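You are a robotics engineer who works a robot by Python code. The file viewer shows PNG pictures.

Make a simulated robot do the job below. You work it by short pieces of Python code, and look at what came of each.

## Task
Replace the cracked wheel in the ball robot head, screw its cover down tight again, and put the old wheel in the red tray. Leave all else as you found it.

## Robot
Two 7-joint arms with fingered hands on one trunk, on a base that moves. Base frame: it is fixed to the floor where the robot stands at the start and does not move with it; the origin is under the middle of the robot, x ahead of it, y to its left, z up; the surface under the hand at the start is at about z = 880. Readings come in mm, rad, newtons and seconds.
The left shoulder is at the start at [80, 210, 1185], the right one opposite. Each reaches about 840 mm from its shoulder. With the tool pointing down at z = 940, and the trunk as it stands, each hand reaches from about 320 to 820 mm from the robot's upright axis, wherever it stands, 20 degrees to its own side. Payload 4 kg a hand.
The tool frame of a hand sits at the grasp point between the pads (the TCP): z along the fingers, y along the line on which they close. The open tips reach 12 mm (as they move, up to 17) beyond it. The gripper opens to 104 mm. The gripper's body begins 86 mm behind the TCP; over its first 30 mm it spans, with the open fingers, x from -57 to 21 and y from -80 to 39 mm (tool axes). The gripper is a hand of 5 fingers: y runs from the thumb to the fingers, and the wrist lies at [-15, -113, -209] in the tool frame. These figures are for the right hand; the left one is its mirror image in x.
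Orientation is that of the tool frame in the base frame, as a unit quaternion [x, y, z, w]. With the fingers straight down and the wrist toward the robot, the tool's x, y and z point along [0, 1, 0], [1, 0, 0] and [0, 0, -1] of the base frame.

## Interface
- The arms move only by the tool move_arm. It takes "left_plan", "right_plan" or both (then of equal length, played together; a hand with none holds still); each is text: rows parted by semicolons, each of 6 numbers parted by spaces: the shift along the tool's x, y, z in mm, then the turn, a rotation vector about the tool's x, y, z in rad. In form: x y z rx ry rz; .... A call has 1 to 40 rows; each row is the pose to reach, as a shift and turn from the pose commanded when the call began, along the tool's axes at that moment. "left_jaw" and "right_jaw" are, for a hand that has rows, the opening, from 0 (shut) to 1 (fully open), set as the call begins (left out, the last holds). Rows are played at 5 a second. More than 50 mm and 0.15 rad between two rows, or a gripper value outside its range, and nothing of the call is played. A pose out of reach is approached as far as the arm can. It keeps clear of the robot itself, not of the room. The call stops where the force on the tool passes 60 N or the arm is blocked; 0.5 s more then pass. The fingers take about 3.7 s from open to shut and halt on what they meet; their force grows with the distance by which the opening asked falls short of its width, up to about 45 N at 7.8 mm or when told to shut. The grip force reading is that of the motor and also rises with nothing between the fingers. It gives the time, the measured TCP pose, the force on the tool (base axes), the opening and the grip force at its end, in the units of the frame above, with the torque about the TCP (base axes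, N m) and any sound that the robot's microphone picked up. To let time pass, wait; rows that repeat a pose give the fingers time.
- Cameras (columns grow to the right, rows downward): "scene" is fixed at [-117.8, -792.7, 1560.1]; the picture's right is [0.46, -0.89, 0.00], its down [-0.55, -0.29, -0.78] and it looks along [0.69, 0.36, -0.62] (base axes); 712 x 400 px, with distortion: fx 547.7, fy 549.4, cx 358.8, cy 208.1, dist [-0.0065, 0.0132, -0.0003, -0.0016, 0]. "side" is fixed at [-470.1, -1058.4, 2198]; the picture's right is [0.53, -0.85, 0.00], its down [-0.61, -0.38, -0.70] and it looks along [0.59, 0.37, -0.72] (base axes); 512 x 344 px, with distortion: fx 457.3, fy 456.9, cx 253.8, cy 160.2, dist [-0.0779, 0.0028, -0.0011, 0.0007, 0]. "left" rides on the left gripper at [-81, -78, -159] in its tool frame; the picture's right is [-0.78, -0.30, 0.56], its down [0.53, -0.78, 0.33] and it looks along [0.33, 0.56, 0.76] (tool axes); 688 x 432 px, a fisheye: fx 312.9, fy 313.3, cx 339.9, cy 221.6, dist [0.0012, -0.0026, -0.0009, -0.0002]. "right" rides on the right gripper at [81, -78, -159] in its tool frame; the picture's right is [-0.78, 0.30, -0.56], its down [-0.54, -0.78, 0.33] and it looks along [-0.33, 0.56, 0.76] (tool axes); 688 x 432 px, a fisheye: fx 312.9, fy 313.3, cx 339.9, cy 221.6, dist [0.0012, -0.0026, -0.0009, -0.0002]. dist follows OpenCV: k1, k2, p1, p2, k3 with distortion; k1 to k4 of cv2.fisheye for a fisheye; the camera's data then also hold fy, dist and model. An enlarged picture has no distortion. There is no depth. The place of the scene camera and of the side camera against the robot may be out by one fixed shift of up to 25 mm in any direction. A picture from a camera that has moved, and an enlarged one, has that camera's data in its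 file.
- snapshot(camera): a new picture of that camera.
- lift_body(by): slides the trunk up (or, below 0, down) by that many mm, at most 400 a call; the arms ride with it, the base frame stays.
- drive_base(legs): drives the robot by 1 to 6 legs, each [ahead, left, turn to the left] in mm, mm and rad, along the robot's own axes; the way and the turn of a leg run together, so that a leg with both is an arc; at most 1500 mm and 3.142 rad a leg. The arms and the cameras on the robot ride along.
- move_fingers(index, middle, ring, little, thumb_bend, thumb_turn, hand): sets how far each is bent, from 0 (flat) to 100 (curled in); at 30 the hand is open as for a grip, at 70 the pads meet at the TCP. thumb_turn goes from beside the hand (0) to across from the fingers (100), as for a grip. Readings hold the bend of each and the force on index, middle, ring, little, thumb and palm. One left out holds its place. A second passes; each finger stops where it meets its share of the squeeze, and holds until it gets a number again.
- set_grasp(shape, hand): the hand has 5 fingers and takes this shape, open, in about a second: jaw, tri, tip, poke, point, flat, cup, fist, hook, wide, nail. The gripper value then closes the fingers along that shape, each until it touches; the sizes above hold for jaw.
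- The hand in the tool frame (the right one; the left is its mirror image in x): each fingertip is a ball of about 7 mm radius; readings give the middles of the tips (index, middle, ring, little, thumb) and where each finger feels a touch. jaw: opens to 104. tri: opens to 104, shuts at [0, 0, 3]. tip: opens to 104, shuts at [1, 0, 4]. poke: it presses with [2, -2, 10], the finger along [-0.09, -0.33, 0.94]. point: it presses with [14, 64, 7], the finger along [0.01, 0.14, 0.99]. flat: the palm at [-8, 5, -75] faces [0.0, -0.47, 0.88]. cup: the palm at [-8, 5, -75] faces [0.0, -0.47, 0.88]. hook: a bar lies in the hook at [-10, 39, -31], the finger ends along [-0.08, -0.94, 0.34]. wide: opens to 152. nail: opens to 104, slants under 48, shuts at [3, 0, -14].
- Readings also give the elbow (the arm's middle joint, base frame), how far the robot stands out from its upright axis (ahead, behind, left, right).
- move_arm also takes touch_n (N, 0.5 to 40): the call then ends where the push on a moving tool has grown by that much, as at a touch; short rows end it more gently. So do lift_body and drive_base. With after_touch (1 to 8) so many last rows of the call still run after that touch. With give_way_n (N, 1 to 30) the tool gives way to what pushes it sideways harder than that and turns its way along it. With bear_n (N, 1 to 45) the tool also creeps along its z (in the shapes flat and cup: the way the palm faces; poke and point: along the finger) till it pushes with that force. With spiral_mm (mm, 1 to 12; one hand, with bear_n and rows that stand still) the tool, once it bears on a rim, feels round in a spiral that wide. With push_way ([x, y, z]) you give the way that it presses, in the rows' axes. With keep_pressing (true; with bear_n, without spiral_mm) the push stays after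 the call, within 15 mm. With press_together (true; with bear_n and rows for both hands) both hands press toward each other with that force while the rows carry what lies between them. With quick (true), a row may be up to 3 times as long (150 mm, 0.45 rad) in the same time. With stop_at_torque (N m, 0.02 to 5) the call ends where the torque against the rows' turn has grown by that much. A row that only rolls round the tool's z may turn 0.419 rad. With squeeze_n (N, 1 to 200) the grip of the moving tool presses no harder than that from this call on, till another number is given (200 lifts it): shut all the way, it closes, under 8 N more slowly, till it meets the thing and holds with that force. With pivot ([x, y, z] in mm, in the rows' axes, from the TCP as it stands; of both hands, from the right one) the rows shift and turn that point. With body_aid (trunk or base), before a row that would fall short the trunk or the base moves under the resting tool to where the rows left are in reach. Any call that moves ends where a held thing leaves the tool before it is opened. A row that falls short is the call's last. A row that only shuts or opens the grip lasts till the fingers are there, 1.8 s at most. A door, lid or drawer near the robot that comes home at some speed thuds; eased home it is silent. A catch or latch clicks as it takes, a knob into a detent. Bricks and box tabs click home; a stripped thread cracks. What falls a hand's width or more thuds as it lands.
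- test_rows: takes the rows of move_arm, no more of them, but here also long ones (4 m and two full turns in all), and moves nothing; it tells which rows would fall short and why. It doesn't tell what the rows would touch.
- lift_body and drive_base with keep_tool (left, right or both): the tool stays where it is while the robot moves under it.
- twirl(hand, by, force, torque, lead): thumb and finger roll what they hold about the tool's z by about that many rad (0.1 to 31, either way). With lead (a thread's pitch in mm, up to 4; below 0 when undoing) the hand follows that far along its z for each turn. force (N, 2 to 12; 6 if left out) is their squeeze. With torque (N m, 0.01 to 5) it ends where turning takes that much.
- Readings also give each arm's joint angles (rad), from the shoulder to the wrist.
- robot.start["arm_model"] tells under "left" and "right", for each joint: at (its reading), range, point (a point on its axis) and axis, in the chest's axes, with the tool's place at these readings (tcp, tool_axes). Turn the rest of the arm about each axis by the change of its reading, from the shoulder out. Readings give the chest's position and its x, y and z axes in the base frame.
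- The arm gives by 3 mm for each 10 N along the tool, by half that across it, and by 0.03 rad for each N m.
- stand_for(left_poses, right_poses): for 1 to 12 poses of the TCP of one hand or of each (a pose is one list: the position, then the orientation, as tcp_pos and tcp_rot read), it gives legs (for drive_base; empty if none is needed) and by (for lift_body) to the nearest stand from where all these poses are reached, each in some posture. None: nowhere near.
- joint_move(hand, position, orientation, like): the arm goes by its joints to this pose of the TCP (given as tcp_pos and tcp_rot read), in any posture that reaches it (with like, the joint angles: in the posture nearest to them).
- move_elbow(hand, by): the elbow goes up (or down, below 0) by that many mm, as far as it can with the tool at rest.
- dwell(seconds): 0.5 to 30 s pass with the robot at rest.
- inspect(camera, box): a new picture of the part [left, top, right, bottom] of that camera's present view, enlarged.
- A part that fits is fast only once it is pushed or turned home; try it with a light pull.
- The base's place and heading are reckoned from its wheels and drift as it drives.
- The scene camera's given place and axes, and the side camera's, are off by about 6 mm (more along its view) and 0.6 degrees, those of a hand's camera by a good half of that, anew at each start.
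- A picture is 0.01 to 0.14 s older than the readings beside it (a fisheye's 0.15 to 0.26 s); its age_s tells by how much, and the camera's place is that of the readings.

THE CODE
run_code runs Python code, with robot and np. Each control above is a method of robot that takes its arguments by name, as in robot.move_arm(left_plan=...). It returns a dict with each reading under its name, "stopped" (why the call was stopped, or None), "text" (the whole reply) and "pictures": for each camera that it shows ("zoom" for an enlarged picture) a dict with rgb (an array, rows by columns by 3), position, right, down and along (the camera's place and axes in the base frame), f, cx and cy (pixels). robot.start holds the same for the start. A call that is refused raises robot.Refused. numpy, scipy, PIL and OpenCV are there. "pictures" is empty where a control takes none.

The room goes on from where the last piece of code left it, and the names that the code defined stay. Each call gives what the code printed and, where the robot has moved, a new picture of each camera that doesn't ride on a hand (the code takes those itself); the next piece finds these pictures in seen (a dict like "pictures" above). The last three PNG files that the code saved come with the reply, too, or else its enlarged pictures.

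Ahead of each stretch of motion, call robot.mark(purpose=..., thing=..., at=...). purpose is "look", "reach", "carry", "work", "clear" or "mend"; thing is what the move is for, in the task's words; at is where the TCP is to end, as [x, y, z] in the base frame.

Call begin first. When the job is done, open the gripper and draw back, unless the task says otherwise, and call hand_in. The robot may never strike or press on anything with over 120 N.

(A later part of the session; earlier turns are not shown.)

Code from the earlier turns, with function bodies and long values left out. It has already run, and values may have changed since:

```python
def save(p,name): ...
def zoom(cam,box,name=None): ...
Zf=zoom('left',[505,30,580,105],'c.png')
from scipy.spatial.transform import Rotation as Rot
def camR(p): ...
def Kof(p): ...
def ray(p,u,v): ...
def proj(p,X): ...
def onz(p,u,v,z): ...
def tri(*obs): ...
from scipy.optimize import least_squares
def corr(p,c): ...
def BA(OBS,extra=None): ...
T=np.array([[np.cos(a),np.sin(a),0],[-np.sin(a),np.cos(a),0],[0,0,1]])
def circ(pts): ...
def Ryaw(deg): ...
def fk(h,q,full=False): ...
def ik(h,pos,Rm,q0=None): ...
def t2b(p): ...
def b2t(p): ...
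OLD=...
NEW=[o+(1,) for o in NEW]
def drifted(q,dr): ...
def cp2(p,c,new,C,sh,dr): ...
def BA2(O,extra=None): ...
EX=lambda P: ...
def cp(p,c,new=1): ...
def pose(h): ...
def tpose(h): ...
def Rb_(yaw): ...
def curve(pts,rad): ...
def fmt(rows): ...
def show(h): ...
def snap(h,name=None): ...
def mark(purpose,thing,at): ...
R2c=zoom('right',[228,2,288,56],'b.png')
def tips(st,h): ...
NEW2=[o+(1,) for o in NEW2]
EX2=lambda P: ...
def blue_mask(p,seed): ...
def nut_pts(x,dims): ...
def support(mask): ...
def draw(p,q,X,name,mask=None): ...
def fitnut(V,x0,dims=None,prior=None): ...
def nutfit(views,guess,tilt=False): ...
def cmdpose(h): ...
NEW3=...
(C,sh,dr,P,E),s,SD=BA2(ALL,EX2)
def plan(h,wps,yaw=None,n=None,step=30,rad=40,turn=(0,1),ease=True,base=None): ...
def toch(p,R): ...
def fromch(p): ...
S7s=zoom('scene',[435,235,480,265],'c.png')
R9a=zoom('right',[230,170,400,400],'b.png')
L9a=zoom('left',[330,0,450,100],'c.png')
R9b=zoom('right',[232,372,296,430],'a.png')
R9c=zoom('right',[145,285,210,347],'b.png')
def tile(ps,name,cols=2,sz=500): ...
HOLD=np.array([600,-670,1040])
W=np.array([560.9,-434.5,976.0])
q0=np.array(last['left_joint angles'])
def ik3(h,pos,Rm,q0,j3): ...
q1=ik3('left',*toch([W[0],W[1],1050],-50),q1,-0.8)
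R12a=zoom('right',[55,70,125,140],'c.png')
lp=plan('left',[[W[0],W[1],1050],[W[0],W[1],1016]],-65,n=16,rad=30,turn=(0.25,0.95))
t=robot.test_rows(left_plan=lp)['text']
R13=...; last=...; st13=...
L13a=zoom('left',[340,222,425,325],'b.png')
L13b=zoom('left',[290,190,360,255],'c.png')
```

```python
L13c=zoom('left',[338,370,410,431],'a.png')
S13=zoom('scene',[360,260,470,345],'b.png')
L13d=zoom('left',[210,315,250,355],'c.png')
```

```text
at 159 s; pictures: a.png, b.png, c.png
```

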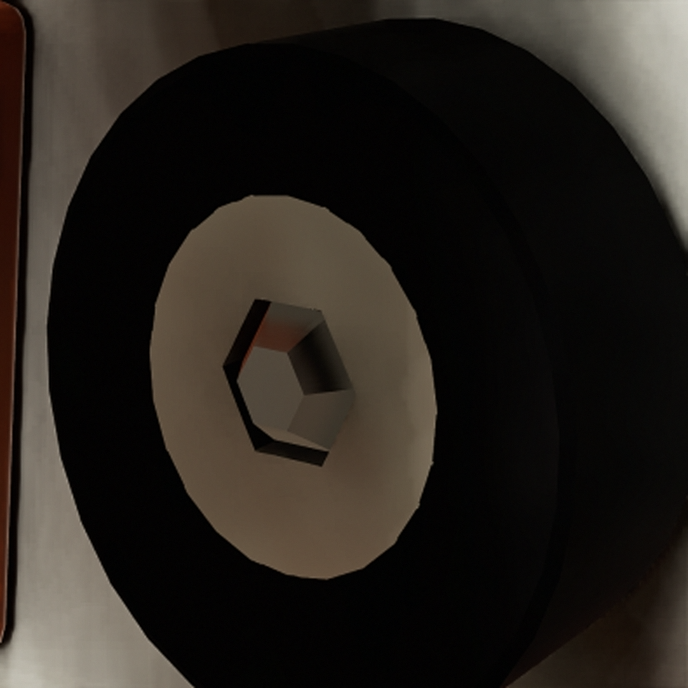

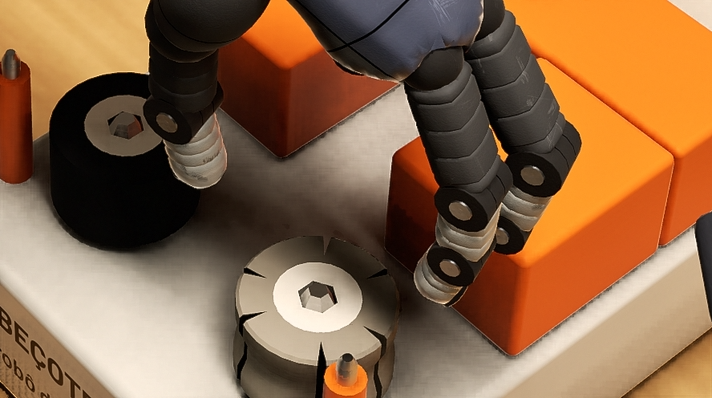

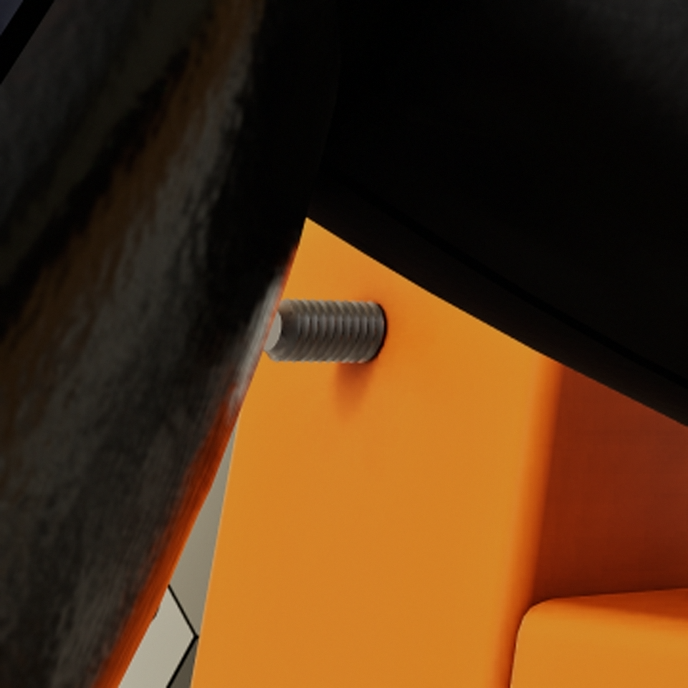

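```python
tp13=tips(st13,'left')
print('pred',proj(cp(L13b,'left'),tp13[:2]),proj(cp(S13,'scene'),tp13[[0,4]]),proj(cp(R13,'right'),tp13[[0,4]]),proj(cp(L13a,'left'),[P['wR'],P['pinR']]))
NEW4=[o+(1,) for o in [('wR','left',L13a,269.5,401.5),('pinR','left',L13a,347,50),('wL','left',L13c,289,382),('stud','left',L13d,271,331),('stud','right',R9a,441,173),('stud','left',L9a,91,477),('stud','scene',S7s,348,178),
('wR','right',R9b,373,305),('wL','right',R9c,377,315),('wR','right',R12a,374,336.5),('pinR','right',R12a,333,440),
('i13','left',L13b,436,331),('m13','left',L13b,268,439),('i13','scene',S13,440,280),('t13','scene',S13,199,160),('t13','right',R13,211,417)]]
ALL=[o for o in OLD+NEW+NEW2+NEW3+NEW4 if o[0]!='nut']
EX3=lambda P:EX2(P)+list((P['i13']-tp13[0])/.5)+list((P['m13']-tp13[1])/.5)+list((P['t13']-tp13[4])/.7)
_tri=tri
def tri(*obs):
    if len(obs)==1:
        o,d=ray(*obs[0]); return o+200*d,0
    return _tri(*obs)
(C,sh,dr,P,E),s,SD=BA2(ALL,EX3)
print(s.cost,C,sh,dr);print(E)
for n in ['wR','wL','pinR','pinL','stud','spare']: print(n,T@P[n],SD[3][n])
def hexang(q,pts,z):
    hx=np.array([T@onz(q,u,v,z) for u,v in pts]); d=hx-hx.mean(0); an=np.arctan2(d[:,1],d[:,0]); return hx.mean(0),np.linalg.norm(d,axis=1),np.degrees(np.angle(np.exp(6j*an).sum())/6)
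print(hexang(cp(L13a,'left'),[(246,355),(292,352),(317,399),(293,449),(244,450),(221,403)],P['wR'][2]))
print(hexang(cp(R9b,'right'),[(357,231),(422,237),(437,311),(389,378),(323,374),(308,298)],P['wR'][2]))
mark('reach','cracked wheel',[W[0],W[1],967])
last=robot.move_elbow(hand='left',by=-185); show('left'); print(T@np.array(last['left_elbow']))
```

```text
pred [[464.864 338.941]
 [305.667 456.862]] [[439.288 285.38 ]
 [196.546 164.708]] [[411.757 564.805]
 [202.002 420.24 ]] [[277.335 407.565]
 [356.982  56.482]]
41.54722878317005 {'right': array([ 3.5  ,  0.827,  2.467, -0.001, -0.001, -0.002]), 'left': array([ 2.38 ,  2.004,  3.043, -0.004,  0.   ,  0.013]), 'scene': array([-1.982,  1.03 , -1.287, -0.004,  0.003,  0.009]), 'side': array([ 1.605, -1.109, -0.523, -0.005,  0.003, -0.003])} [-6.318 -0.746  6.252] [0.55  0.033 0.008]
[[-0.108  0.017  0.184  0.    -0.001  0.001]
 [ 0.071 -0.151 -0.415  0.001  0.    -0.   ]
 [-0.101  0.065 -0.096  0.    -0.    -0.   ]
 [-0.     0.419  0.196 -0.001  0.    -0.001]
 [ 0.233  0.11   0.004 -0.     0.    -0.   ]
 [-0.316 -0.046 -0.154 -0.    -0.001  0.001]
 [ 0.053 -0.488  0.017  0.001 -0.    -0.   ]
 [ 0.107  0.051  0.025 -0.     0.     0.   ]
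 [ 0.602 -0.128  0.262  0.     0.001 -0.001]
 [-0.057 -0.156  0.086 -0.    -0.     0.   ]
 [-0.35   0.353  0.073 -0.001 -0.001  0.001]
 [ 0.017  0.027 -0.041 -0.     0.    -0.   ]]
wR [ 560.651 -434.685  974.7  ] [0.331 0.324 0.551]
wL [ 559.517 -347.214  974.643] [0.328 0.321 0.558]
pinR [ 541.153 -466.683  994.367] [0.34  0.337 0.547]
pinL [ 538.934 -315.42   994.29 ] [0.372 0.374 0.561]
stud [ 702.742 -389.037  997.058] [0.865 0.616 0.944]
spare [853.403   7.571 912.546] [1.621 1.091 1.595]
(array([ 560.965, -434.793,  974.7  ]), array([6.08 , 6.029, 6.012, 6.2  , 6.053, 6.062]), np.float64(-0.33488828562554535))
(array([ 561.235, -435.313,  974.7  ]), array([6.042, 6.113, 6.022, 5.986, 6.08 , 5.988]), np.float64(1.1436046607366464))
t 161.4 stopped None
left (array([ 561.744, -435.575, 1013.5  ]), -64.87, array([0.   , 0.004])) F [-0.305  0.193  0.1  ] M [-0.009 -0.004 -0.02 ] w 61.7 g 0.2 ff [0.0, 0.1, 0.0, 0.0, 0.0, 0.0]
 tips [[-8.7, 38.3, 4.3], [8.7, 37.7, 4.1], [24.6, -6.5, -54.7], [37.1, -9.7, -61.8], [0.5, -39.5, 2.7]] q [-1.004, 0.946, 0.325, 1.487, -0.019, -1.803, -0.426]
   right_touch [[6.3, 25.5, 3.8], [-8.5, 24.6, 4.9], None, None, [1.2, -29.8, 2.9]]
[ 349.606 -232.795  997.9  ]
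at 161 s; pictures: scene, side
```

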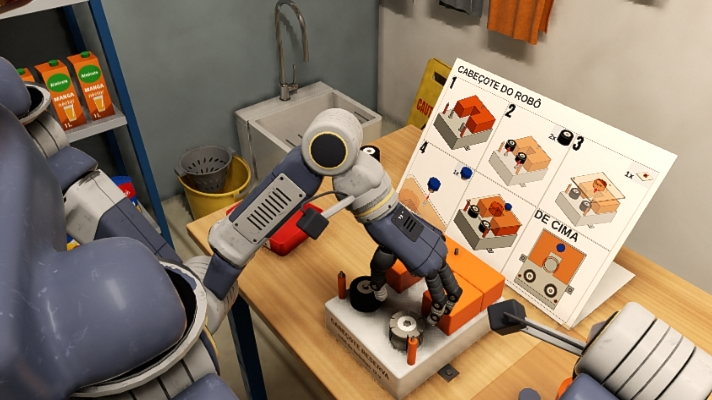

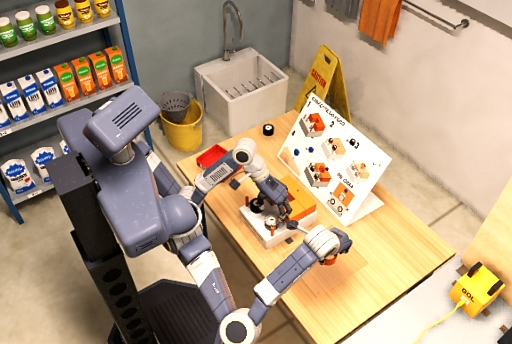

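```python
W=np.array([560.8,-434.8,974.7])
mark('reach','cracked wheel',[W[0],W[1],965])
last=robot.move_arm(left_plan=plan('left',[[W[0],W[1],965]],-65,n=8),touch_n=6); show('left'); print(T@np.array(last['left_elbow']))
if last['stopped'] is None:
    last=robot.move_arm(left_plan='0 0 0 0 0 0',left_jaw=0,squeeze_n=16); show('left')
st14=dict(last); CMD14=cmdpose('left')
L14a=zoom('left',[295,205,425,345],'a.png')
R14=zoom('right',[45,50,145,150],'b.png')
S14=zoom('scene',[360,270,470,355],'c.png')
```

```text
t 164.0 stopped None
left (array([ 561.876, -435.626,  965.5  ]), -64.87, array([-0.001,  0.002])) F [-0.325 -0.254 -0.4  ] M [ 0.004 -0.009  0.   ] w 61.7 g 0.1 ff [0.1, 0.0, 0.1, 0.0, 0.0, 0.0]
 tips [[-8.7, 38.3, 4.3], [8.7, 37.7, 4.1], [24.6, -6.5, -54.7], [37.1, -9.7, -61.8], [0.5, -39.5, 2.7]] q [-1.014, 0.824, 0.34, 1.491, 0.012, -1.686, -0.438]
   right_touch [[6.7, 25.1, 4.1], [-8.2, 24.2, 3.9], None, None, [-0.2, -28.6, 2.7]]
   left joints allow a turn about the tool's z of [1.745, -2.443]
[ 334.409 -211.427  970.1  ]
t 165.7 stopped None
left (array([ 561.836, -435.534,  965.3  ]), -64.87, array([-0.001,  0.002])) F [ 0.954  0.315 -1.   ] M [ 0.026 -0.01   0.02 ] w 38.6 g 15.7 ff [8.4, 7.3, 0.1, 0.1, 15.8, 0.1]
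 tips [[-9.7, 26.5, 4.2], [8.4, 26.7, 4.0], [24.4, -7.2, -60.3], [35.3, -8.3, -65.7], [0.0, -29.0, 3.1]] q [-1.014, 0.822, 0.34, 1.491, 0.01, -1.686, -0.436]
   left_mean force [0.07, -0.17, -0.19]
   left_touch [[-8.4, 21.8, 3.9], [6.6, 22.1, 4.2], None, None, [-0.5, -24.4, 2.9]]
   right_mean force [0.0, 0.02, -2.01]
   right_touch [[6.4, 25.0, 4.4], [-7.9, 24.1, 4.3], None, None, [-0.2, -29.6, 3.5]]
   left joints allow a turn about the tool's z of [1.745, -2.443]
at 166 s; pictures: scene, side, a.png, b.png, c.png
```

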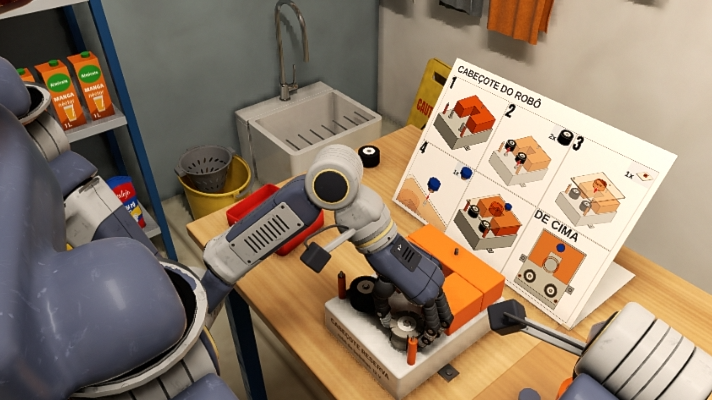

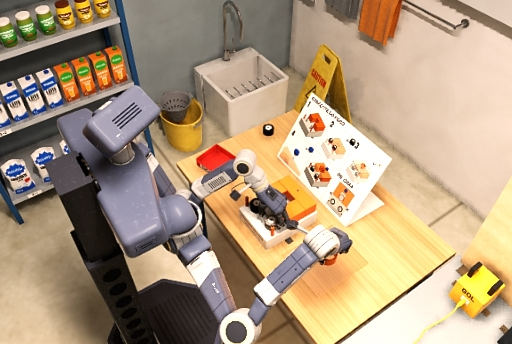

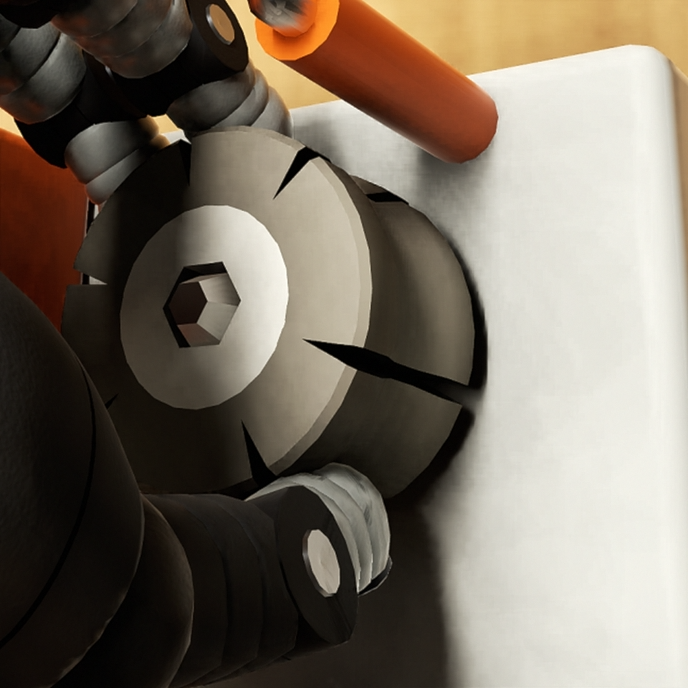

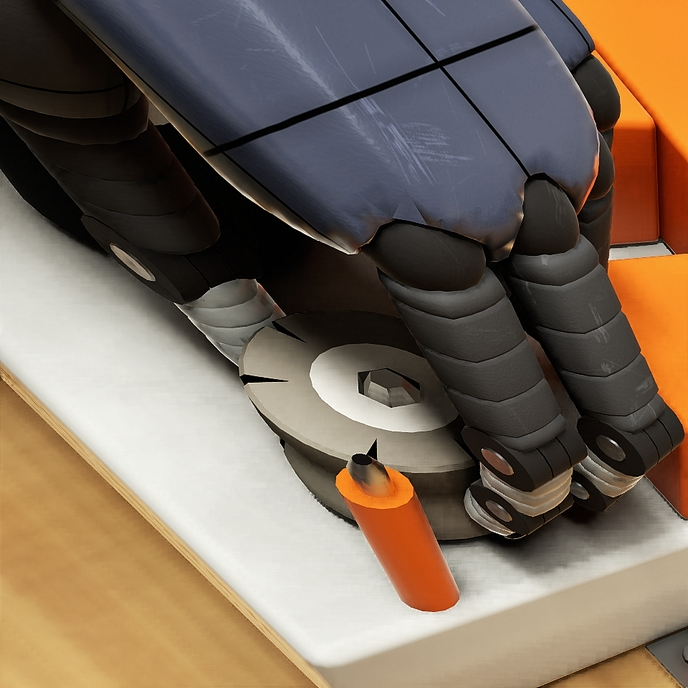

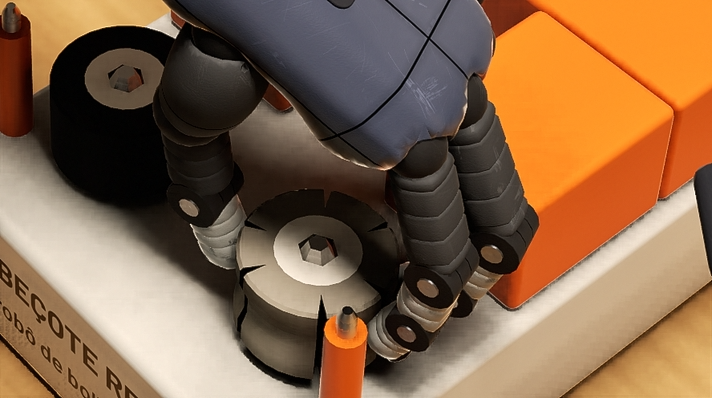

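```python
c=T@CMD14[0]
mark('work','cracked wheel',c+[0,0,45])
last=robot.move_arm(left_plan=plan('left',[c+[0,0,45]],None,n=10)); show('left')
L15=snap('left','a.png')
R15=zoom('right',[45,50,145,150],'b.png')
S15=zoom('scene',[360,270,470,355],'c.png'); st15=dict(last)
```

```text
t 168.2 stopped None
left (array([ 561.145, -434.966, 1010.6  ]), -64.87, array([-0.002,  0.004])) F [ 0.365  0.163 -1.   ] M [ 0.04  -0.015  0.01 ] w 38.2 g 15.7 ff [8.7, 7.2, 0.1, 0.0, 15.8, 0.0]
 tips [[-8.7, 26.1, 4.5], [8.4, 26.7, 4.0], [24.8, -3.8, -66.2], [36.7, -5.1, -70.4], [-1.1, -28.9, 4.0]] q [-0.997, 0.93, 0.314, 1.487, -0.007, -1.791, -0.419]
   left_touch [[-9.0, 20.8, 4.0], [6.3, 21.2, 4.1], None, None, [-1.4, -24.3, 3.3]]
   right_touch [[6.7, 24.7, 3.9], [-7.6, 24.5, 4.1], None, None, [1.2, -29.4, 3.9]]
   left joints allow a turn about the tool's z of [1.745, -2.269]
at 168 s; pictures: scene, side, a.png, b.png, c.png
```

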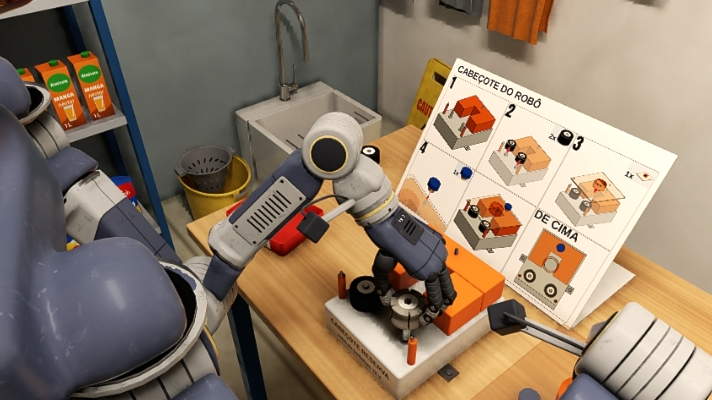

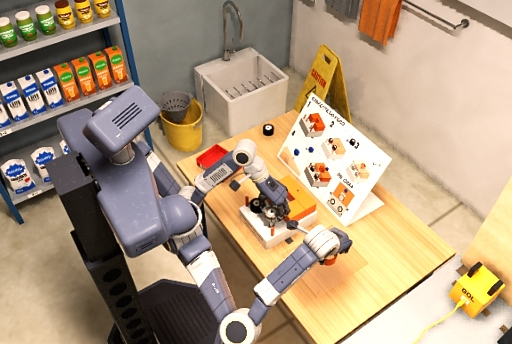

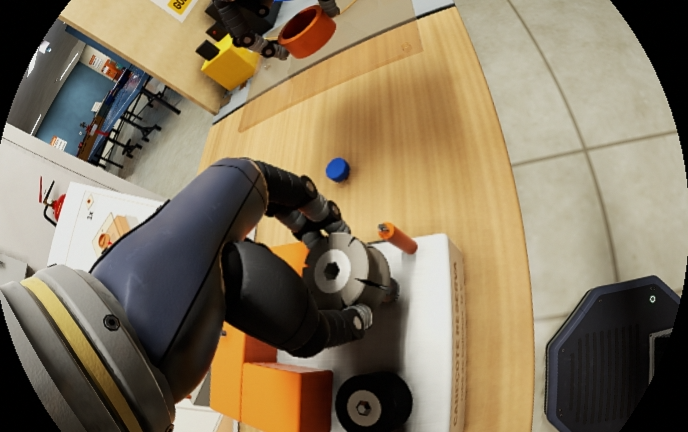

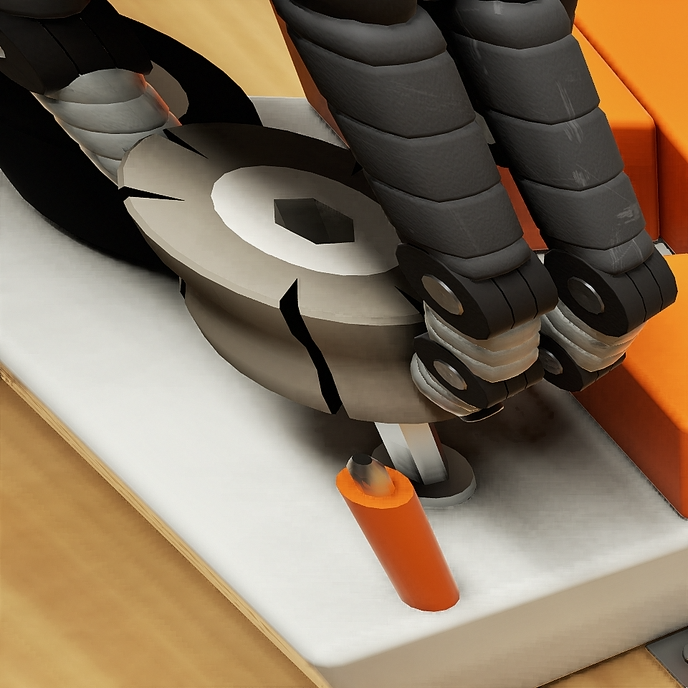

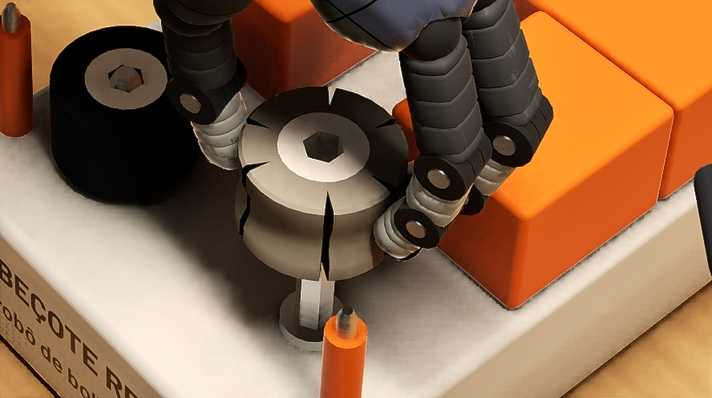

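```python
TRAY=np.array([579,-45,905])
c=T@cmdpose('left')[0]
lp=plan('left',[[c[0],c[1],1045],[TRAY[0],TRAY[1],1045],[TRAY[0],TRAY[1],916]],-55,n=20,rad=[17,80])
t=robot.test_rows(left_plan=lp)['text']; print(t)
print(robot.test_rows(left_plan=plan('left',[[c[0],c[1],1045],[TRAY[0],TRAY[1],1045],[TRAY[0],TRAY[1],902],[TRAY[0],TRAY[1],980],[853,8,980],[853,8,900]],-50,n=40,rad=5,ease=False,turn=(0,0.5)))['text'])
if t.startswith('every row'):
    mark('carry','old wheel, to the red tray',TRAY)
    last=robot.move_arm(left_plan=lp); show('left'); print(T@np.array(last['left_elbow']))
    if last['stopped'] is None:
        last=robot.move_arm(left_plan=plan('left',[[TRAY[0],TRAY[1],898]],-55,n=8,ease=False),touch_n=2.5); show('left')
    L16=snap('left','a.png'); S16=zoom('scene',[215,150,345,260],'b.png'); R16=zoom('right',[55,70,125,140],'c.png')
```

```text
every row is in reach
left fingertips at the last pose, as now bent (base frame): [[507.0, -304.0, 912.0], [524.0, -300.0, 912.0], [534.0, -268.0, 982.0], [546.0, -265.0, 987.0], [504.0, -248.0, 913.0]]
every row is in reach
left fingertips at the last pose, as now bent (base frame): [[781.0, -367.0, 896.0], [798.0, -362.0, 896.0], [805.0, -329.0, 966.0], [817.0, -325.0, 971.0], [773.0, -312.0, 897.0]]
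t 172.9 stopped None
left (array([578.774, -45.036, 916.5  ]), -54.88, array([-0.005,  0.002])) F [-0.01   0.762  0.   ] M [ 0.022 -0.001  0.01 ] w 38.2 g 15.6 ff [8.6, 7.5, 0.0, 0.1, 16.0, 0.1]
 tips [[-8.7, 26.1, 4.5], [8.4, 26.7, 4.0], [24.8, -3.8, -66.2], [36.7, -5.1, -70.4], [-1.1, -28.9, 4.0]] q [-0.623, 1.649, 1.873, 1.906, -1.054, -1.682, -2.292]
   left_touch [[-8.7, 21.8, 3.8], [6.3, 21.0, 4.0], None, None, [-1.9, -24.4, 2.9]]
   right_touch [[6.7, 24.5, 4.8], [-8.4, 24.1, 3.8], None, None, [0.1, -28.4, 2.2]]
   left joints allow a turn about the tool's z of [1.047, -0.698]
[ 463.758 -222.946 1218.6  ]
t 174.8 stopped stopped in row 7 (left hand): the force on the tool changed by as much as was asked; the commanded pose now lies on the row's line, as far along as the tool got
left (array([578.398, -44.437, 904.6  ]), -54.88, array([-0.005,  0.002])) F [-0.345  0.284 -0.7  ] M [ 0.01   0.026 -0.03 ] w 38.3 g 16.0 ff [8.7, 7.6, 0.0, 0.1, 16.2, 0.0]
 tips [[-8.7, 26.1, 4.5], [8.4, 26.7, 4.0], [24.8, -3.8, -66.2], [36.7, -5.1, -70.4], [-1.1, -28.9, 4.0]] q [-0.618, 1.621, 1.897, 1.897, -1.025, -1.674, -2.302]
   left_touch [[-7.7, 21.7, 4.6], [6.2, 20.6, 4.2], None, None, [-1.0, -23.1, 2.6]]
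   right_touch [[7.0, 24.6, 4.6], [-7.9, 23.9, 4.5], None, None, [0.8, -28.7, 2.9]]
   left joints allow a turn about the tool's z of [1.047, -0.698]
   stopped in row 7 (left hand) the force on the tool changed by as much as was asked; the commanded pose now lies on the row's line, as far along as the tool got
at 175 s; pictures: scene, side, a.png, b.png, c.png
```

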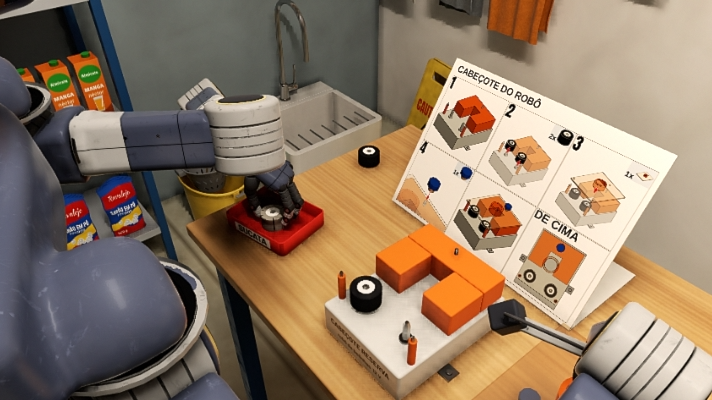

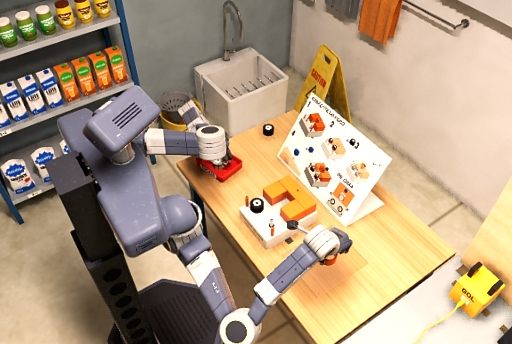

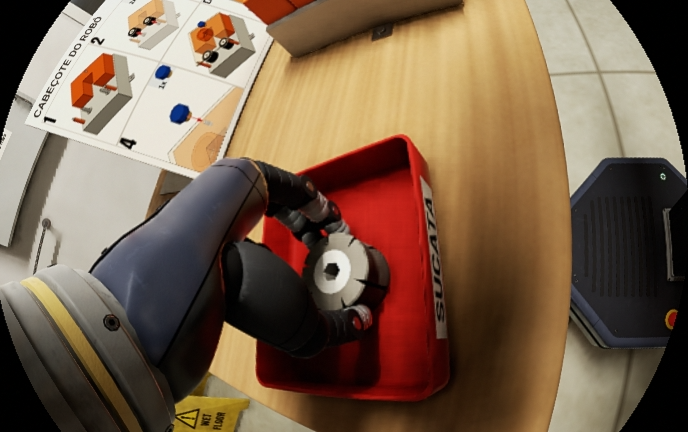

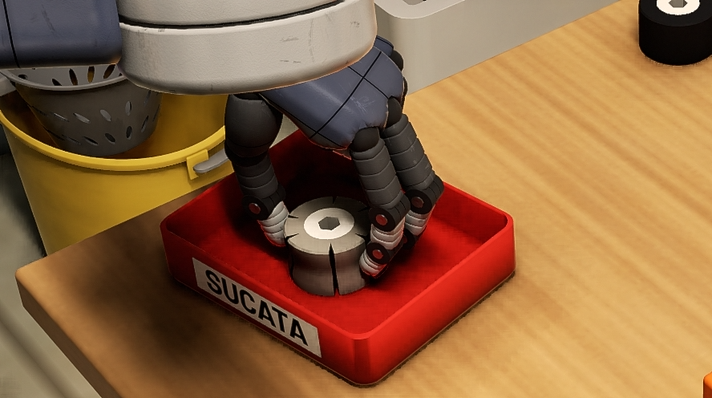

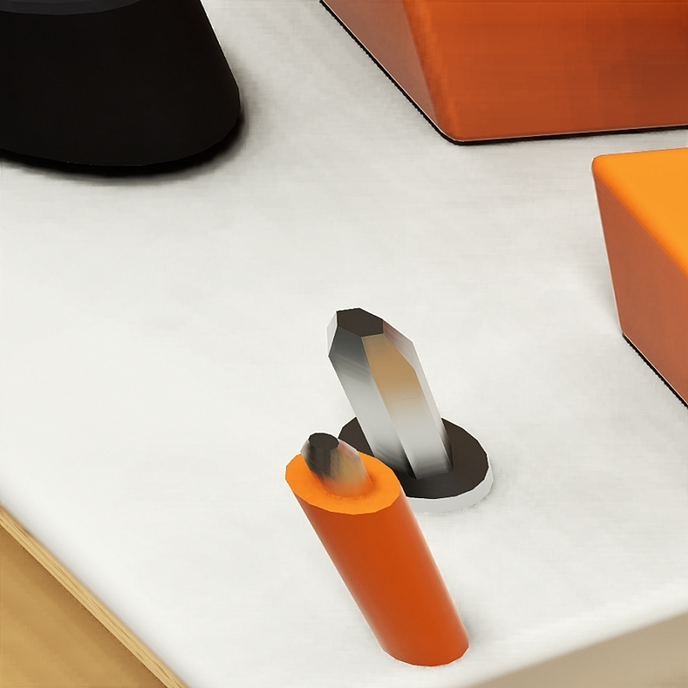

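```python
print(hexang(cp(R2c,'right'),[(364,269),(388,265),(419,291),(424,313),(402,317),(370,292)],912))
print(hexang(cp(Zf,'left',0),[(273,344),(298,338),(310,349),(297,367),(271,373),(260,362)],912))
SP=np.array([853.6,7.7,911.5])
mark('clear','old wheel in the red tray',tpose('left')[0])
last=robot.move_arm(left_plan='0 0 0 0 0 0',left_jaw=0.62); show('left')
c=T@cmdpose('left')[0]
lp=plan('left',[[c[0],c[1],975],[SP[0],SP[1],975],[SP[0],SP[1],945]],-50.5,n=16,rad=[35,15])
t=robot.test_rows(left_plan=lp)['text']; print(t)
if t.startswith('every row'):
    mark('reach','new wheel',[SP[0],SP[1],901])
    last=robot.move_arm(left_plan=lp); show('left'); print(T@np.array(last['left_elbow']))
    L17=snap('left','a.png'); L17a=zoom('left',[325,240,410,325],'b.png'); S17=zoom('scene',[335,115,405,175],'c.png'); st17=dict(last)
```

```text
(array([852.67 ,   8.204, 912.   ]), array([5.926, 6.346, 5.933, 5.794, 6.13 , 5.997]), np.float64(20.08045038907196))
(array([853.917,   7.583, 912.   ]), array([6.497, 6.154, 5.864, 6.508, 6.184, 5.838]), np.float64(15.356393359564246))
t 176.3 stopped None
left (array([578.56 , -44.803, 904.3  ]), -54.88, array([-0.005,  0.002])) F [-0.325  0.731 -0.6  ] M [-0.012  0.027  0.03 ] w 65.7 g 0.0 ff [0.1, 0.0, 0.1, 0.0, 0.0, 0.0]
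 tips [[-8.7, 39.0, 4.8], [8.8, 39.4, 3.7], [25.7, -7.0, -56.6], [37.5, -7.6, -64.0], [-0.2, -40.6, 2.9]] q [-0.618, 1.621, 1.899, 1.895, -1.023, -1.672, -2.302]
   left_mean force [-0.17, -0.04, 0.17]
   right_mean force [0.0, -0.01, -1.95]
   right_touch [[6.7, 24.5, 4.3], [-8.0, 24.5, 3.2], None, None, [-0.8, -29.3, 3.8]]
   left joints allow a turn about the tool's z of [1.047, -0.698]
every row is in reach
left fingertips at the last pose, as now bent (base frame): [[786.0, -380.0, 941.0], [802.0, -375.0, 941.0], [805.0, -327.0, 1002.0], [817.0, -323.0, 1009.0], [772.0, -301.0, 942.0]]
t 180.7 stopped None
left (array([852.796,   8.682, 946.   ]), -50.73, array([0.002, 0.001])) F [ 0.578  0.914 -0.6  ] M [ 0.013 -0.005  0.05 ] w 65.7 g 0.2 ff [0.0, 0.0, 0.0, 0.0, 0.0, 0.1]
 tips [[-8.7, 39.0, 4.8], [8.8, 39.4, 3.7], [25.5, -6.6, -56.7], [36.2, -8.0, -62.5], [-0.2, -40.6, 2.9]] q [0.028, 1.55, 1.738, 0.426, -1.072, -1.358, -1.442]
   right_touch [[6.1, 24.5, 4.2], [-8.1, 24.3, 3.8], None, None, [-0.6, -29.0, 2.7]]
   left joints allow a turn about the tool's z of [0.175, -2.269]
[ 532.117  -42.261 1183.6  ]
at 181 s; pictures: scene, side, a.png, b.png, c.png
```

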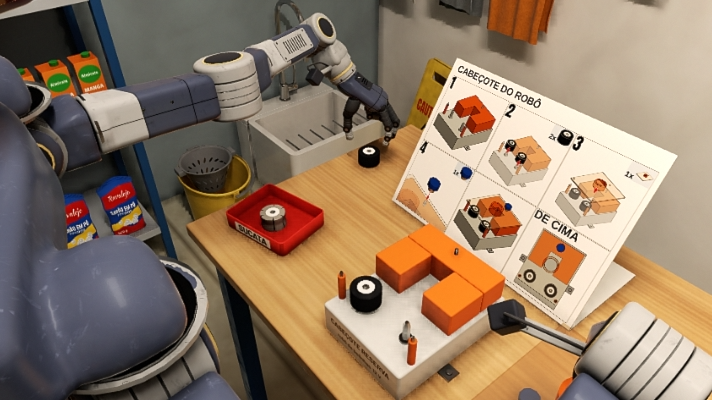

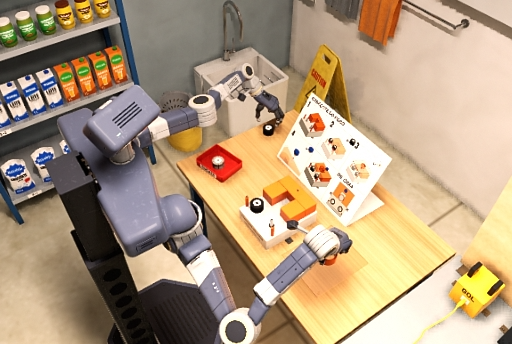

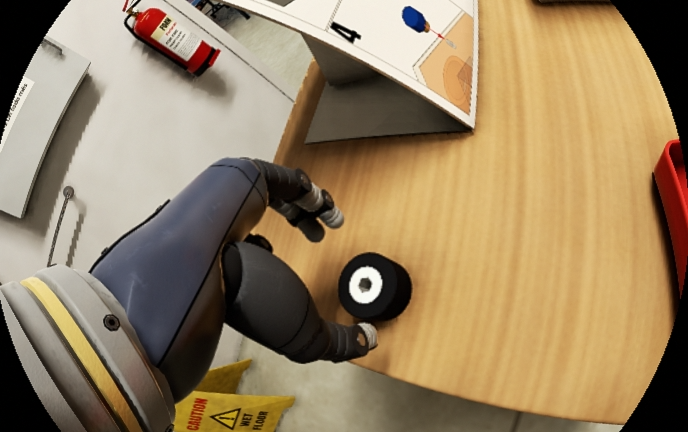

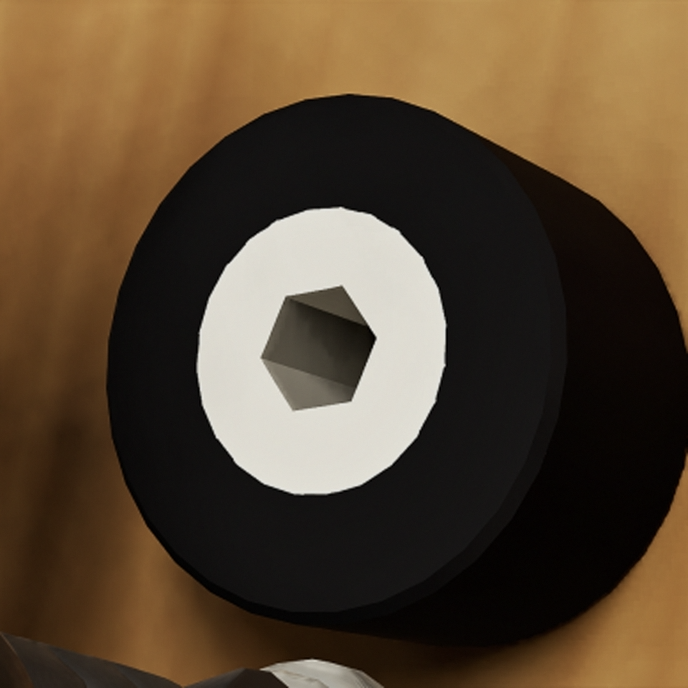

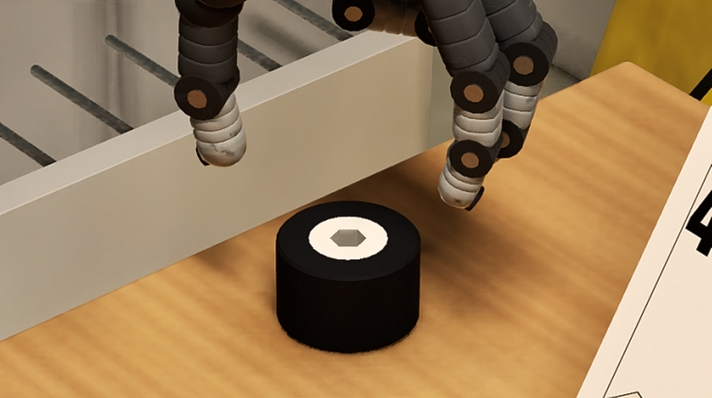

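```python
hv=[(286,296),(343,286),(377,338),(352,401),(294,410),(261,357)]
print(T@tri((cp(L17a,'left'),*np.mean(hv,0)),(cp(R2c,'right'),394,291),(cp(S17,'scene'),348,238),(cp(Zf,'left',0),285,355))[0])
for z in (909,911,913):
    print(hexang(cp(L17a,'left'),hv,z), circ([T@onz(cp(L17a,'left'),u,v,z) for u,v in[(341,207),(446,325),(436,400),(305,495),(232,460),(197,365),(240,251)]]))
print('old hub',circ([T@onz(cp(L13a,'left'),u,v,974.7) for u,v in[(275,286),(169,410),(268,521),(375,395),(345,316),(190,472)]]))
print('shaft',hexang(cp(R16,'right'),[(335,311),(359,308),(383,320),(384,333),(361,336),(336,324)],977))
S17b=zoom('scene',[390,312,424,346],'a.png')
```

```text
[854.009   8.078 911.454]
(array([856.371,   8.676, 909.   ]), array([6.136, 6.05 , 6.102, 6.13 , 6.058, 6.147]), np.float64(19.963178127564916)) (array([856.394,   8.773]), np.float64(13.13833642568532), np.float64(0.08784744132667477))
(array([855.162,   8.765, 911.   ]), array([6.072, 5.987, 6.038, 6.066, 5.995, 6.083]), np.float64(19.963178127564934)) (array([855.185,   8.861]), np.float64(13.000901023328074), np.float64(0.08692850088505821))
(array([853.953,   8.855, 913.   ]), array([6.008, 5.923, 5.975, 6.002, 5.931, 6.019]), np.float64(19.963178127564966)) (array([853.976,   8.949]), np.float64(12.863465620999735), np.float64(0.0860095604482094))
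old hub (array([ 560.827, -434.845]), np.float64(12.853396431262414), np.float64(0.3307246230470948))
shaft (array([ 560.65 , -433.074,  977.   ]), array([3.097, 2.896, 2.985, 3.09 , 2.862, 2.995]), np.float64(-0.02044901353619746))
at 181 s; pictures: a.png
```

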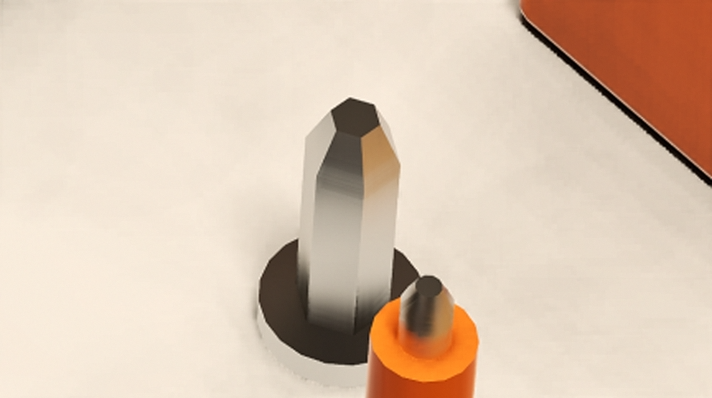

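```python
SP=np.array([855.0,8.5,911.5])
mark('reach','new wheel',[SP[0],SP[1],902])
last=robot.move_arm(left_plan=plan('left',[[SP[0],SP[1],902]],-45,n=6)); show('left')
last=robot.move_arm(left_plan='0 0 0 0 0 0',left_jaw=0,squeeze_n=18); show('left')
L18a=zoom('left',[295,205,425,345],'a.png'); S18=zoom('scene',[335,115,405,175],'c.png'); st18=dict(last)
```

```text
t 182.3 stopped None
left (array([855.061,   8.267, 902.4  ]), -45.15, array([-0.002, -0.001])) F [ 0.081 -0.183 -0.4  ] M [0.009 0.004 0.01 ] w 65.7 g 0.1 ff [0.0, 0.0, 0.0, 0.0, 0.0, 0.0]
 tips [[-8.7, 39.0, 4.8], [8.8, 39.4, 3.7], [25.5, -6.6, -56.7], [36.2, -8.0, -62.5], [-0.2, -40.6, 2.9]] q [-0.002, 1.491, 1.798, 0.476, -1.084, -1.246, -1.431]
   right_touch [[6.9, 25.2, 4.0], [-8.9, 23.9, 3.9], None, None, [1.6, -28.8, 2.4]]
   left joints allow a turn about the tool's z of [0.175, -2.094]
t 184.2 stopped None
left (array([855.02 ,   8.358, 902.3  ]), -45.15, array([-0.002, -0.001])) F [ 0.112 -0.497 -0.2  ] M [-0.006 -0.036  0.03 ] w 36.9 g 18.4 ff [9.0, 8.4, 0.0, 0.0, 17.4, 0.1]
 tips [[-8.9, 24.8, 4.1], [8.3, 25.6, 3.6], [23.8, -7.3, -60.1], [35.6, -7.7, -66.8], [0.5, -29.6, 3.2]] q [-0.002, 1.491, 1.798, 0.476, -1.084, -1.246, -1.431]
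   left_mean force [-0.06, -0.2, -0.02]
   left_touch [[-8.9, 21.1, 4.7], [7.0, 21.3, 3.7], None, None, [-0.9, -24.8, 2.7]]
   right_mean force [-0.13, 0.13, -2.05]
   right_touch [[6.9, 25.1, 3.4], [-9.4, 24.2, 3.7], None, None, [-0.6, -29.1, 2.8]]
   left joints allow a turn about the tool's z of [0.175, -2.094]
at 184 s; pictures: scene, side, a.png, c.png
```

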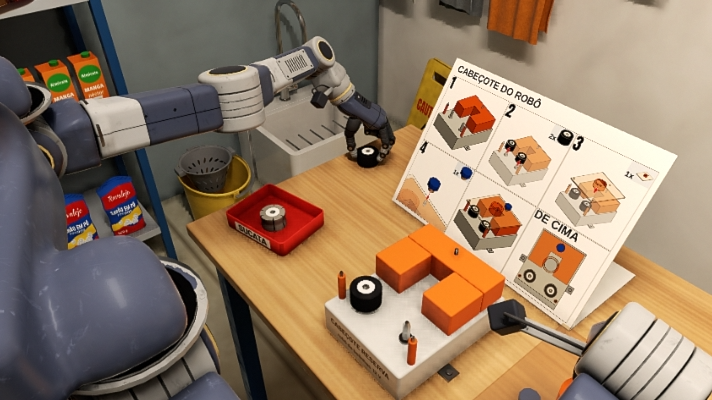

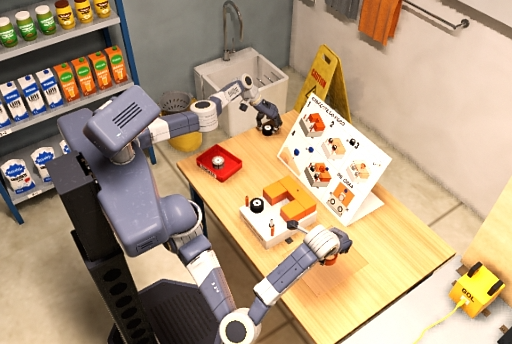

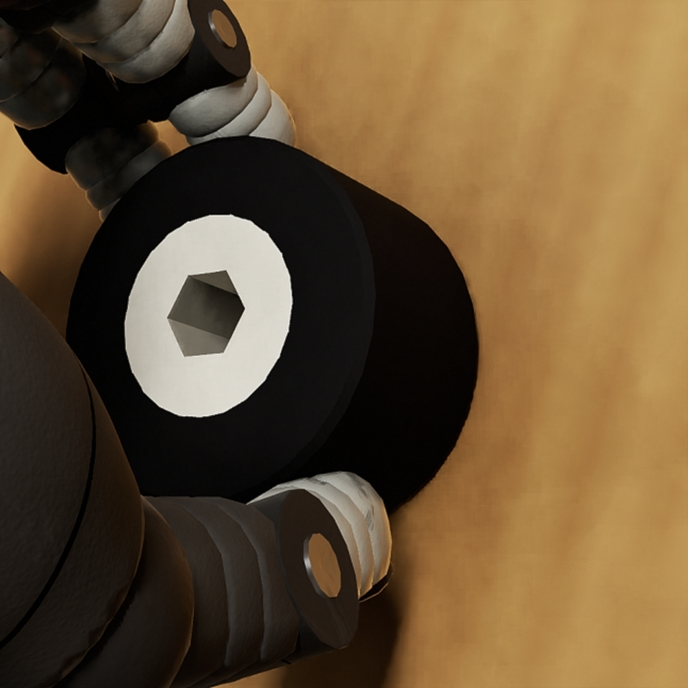

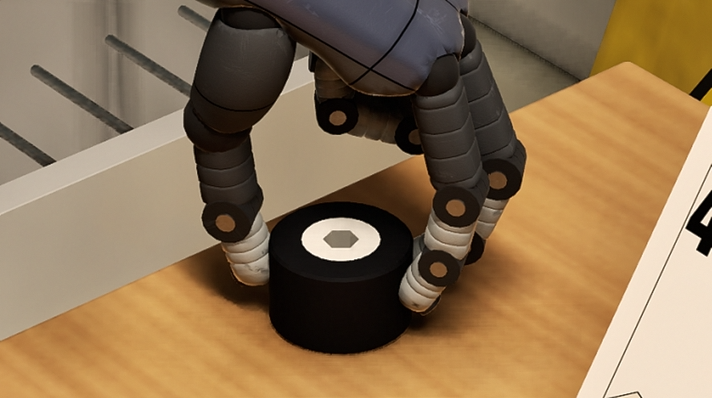

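```python
mark('carry','new wheel',[W[0],W[1],965])
last=robot.move_elbow(hand='left',by=-90); show('left'); print(T@np.array(last['left_elbow']))
c=T@cmdpose('left')[0]
TG=T@np.array(st14['left_tcp_pos'])+Ryaw(-65)@[0,1.2,0]; print(TG)
lp=plan('left',[[c[0],c[1],960],[690,-110,1050],[TG[0],TG[1],1050],[TG[0],TG[1],1006]],-65,n=24,rad=[28,70,22],turn=(0.15,0.9))
t=robot.test_rows(left_plan=lp)['text']; print(t)
if t.startswith('every row') and last['stopped'] is None:
    last=robot.move_arm(left_plan=lp); show('left'); print(T@np.array(last['left_elbow']))
    L19a=zoom('left',[295,205,425,345],'a.png'); R19=zoom('right',[45,50,145,150],'b.png'); S19=zoom('scene',[360,270,470,355],'c.png'); st19=dict(last)
```

```text
t 185.9 stopped None
left (array([854.847,   8.5  , 902.5  ]), -45.15, array([-0.002, -0.001])) F [-0.325  0.731 -0.9  ] M [ 0.023  0.021 -0.03 ] w 36.7 g 17.7 ff [9.2, 8.6, 0.1, 0.1, 17.9, 0.1]
 tips [[-9.5, 25.3, 3.6], [8.3, 25.6, 3.6], [25.4, -3.7, -65.7], [37.4, -5.9, -70.7], [-0.1, -28.5, 2.4]] q [0.066, 1.264, 0.757, 0.476, -0.11, -1.381, -1.229]
   left_touch [[-9.4, 20.7, 3.9], [6.8, 20.8, 4.1], None, None, [-1.7, -24.7, 3.0]]
   right_touch [[5.9, 25.0, 3.6], [-9.4, 23.7, 3.2], None, None, [0.4, -29.1, 3.1]]
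[ 511.206  -27.485 1083.9  ]
[ 562.343 -436.622  965.3  ]
every row is in reach
left fingertips at the last pose, as now bent (base frame): [[327.0, -653.0, 1003.0], [346.0, -653.0, 1003.0], [362.0, -623.0, 1073.0], [373.0, -621.0, 1077.0], [336.0, -599.0, 1004.0]]
t 191.5 stopped None
left (array([ 561.328, -436.855, 1005.1  ]), -64.64, array([0., 0.])) F [ 0.955 -0.67   0.5  ] M [-0.018 -0.008  0.04 ] w 37.1 g 18.2 ff [10.3, 9.1, 0.0, 0.0, 18.4, 0.0]
 tips [[-8.1, 24.4, 3.9], [7.6, 25.7, 4.1], [25.4, -3.7, -65.7], [37.4, -5.9, -70.7], [0.0, -30.1, 3.5]] q [-1.492, 1.403, 1.279, 1.484, -0.808, -1.508, -1.016]
   left_touch [[-8.1, 21.4, 4.1], [7.4, 20.5, 4.0], None, None, [-0.8, -24.3, 3.0]]
   right_touch [[6.4, 24.7, 4.4], [-9.0, 23.7, 4.4], None, None, [-0.6, -29.0, 2.4]]
   left joints allow a turn about the tool's z of [1.745, -1.396]
[ 236.196 -327.466 1132.4  ]
at 191 s; pictures: scene, side, a.png, b.png, c.png
```

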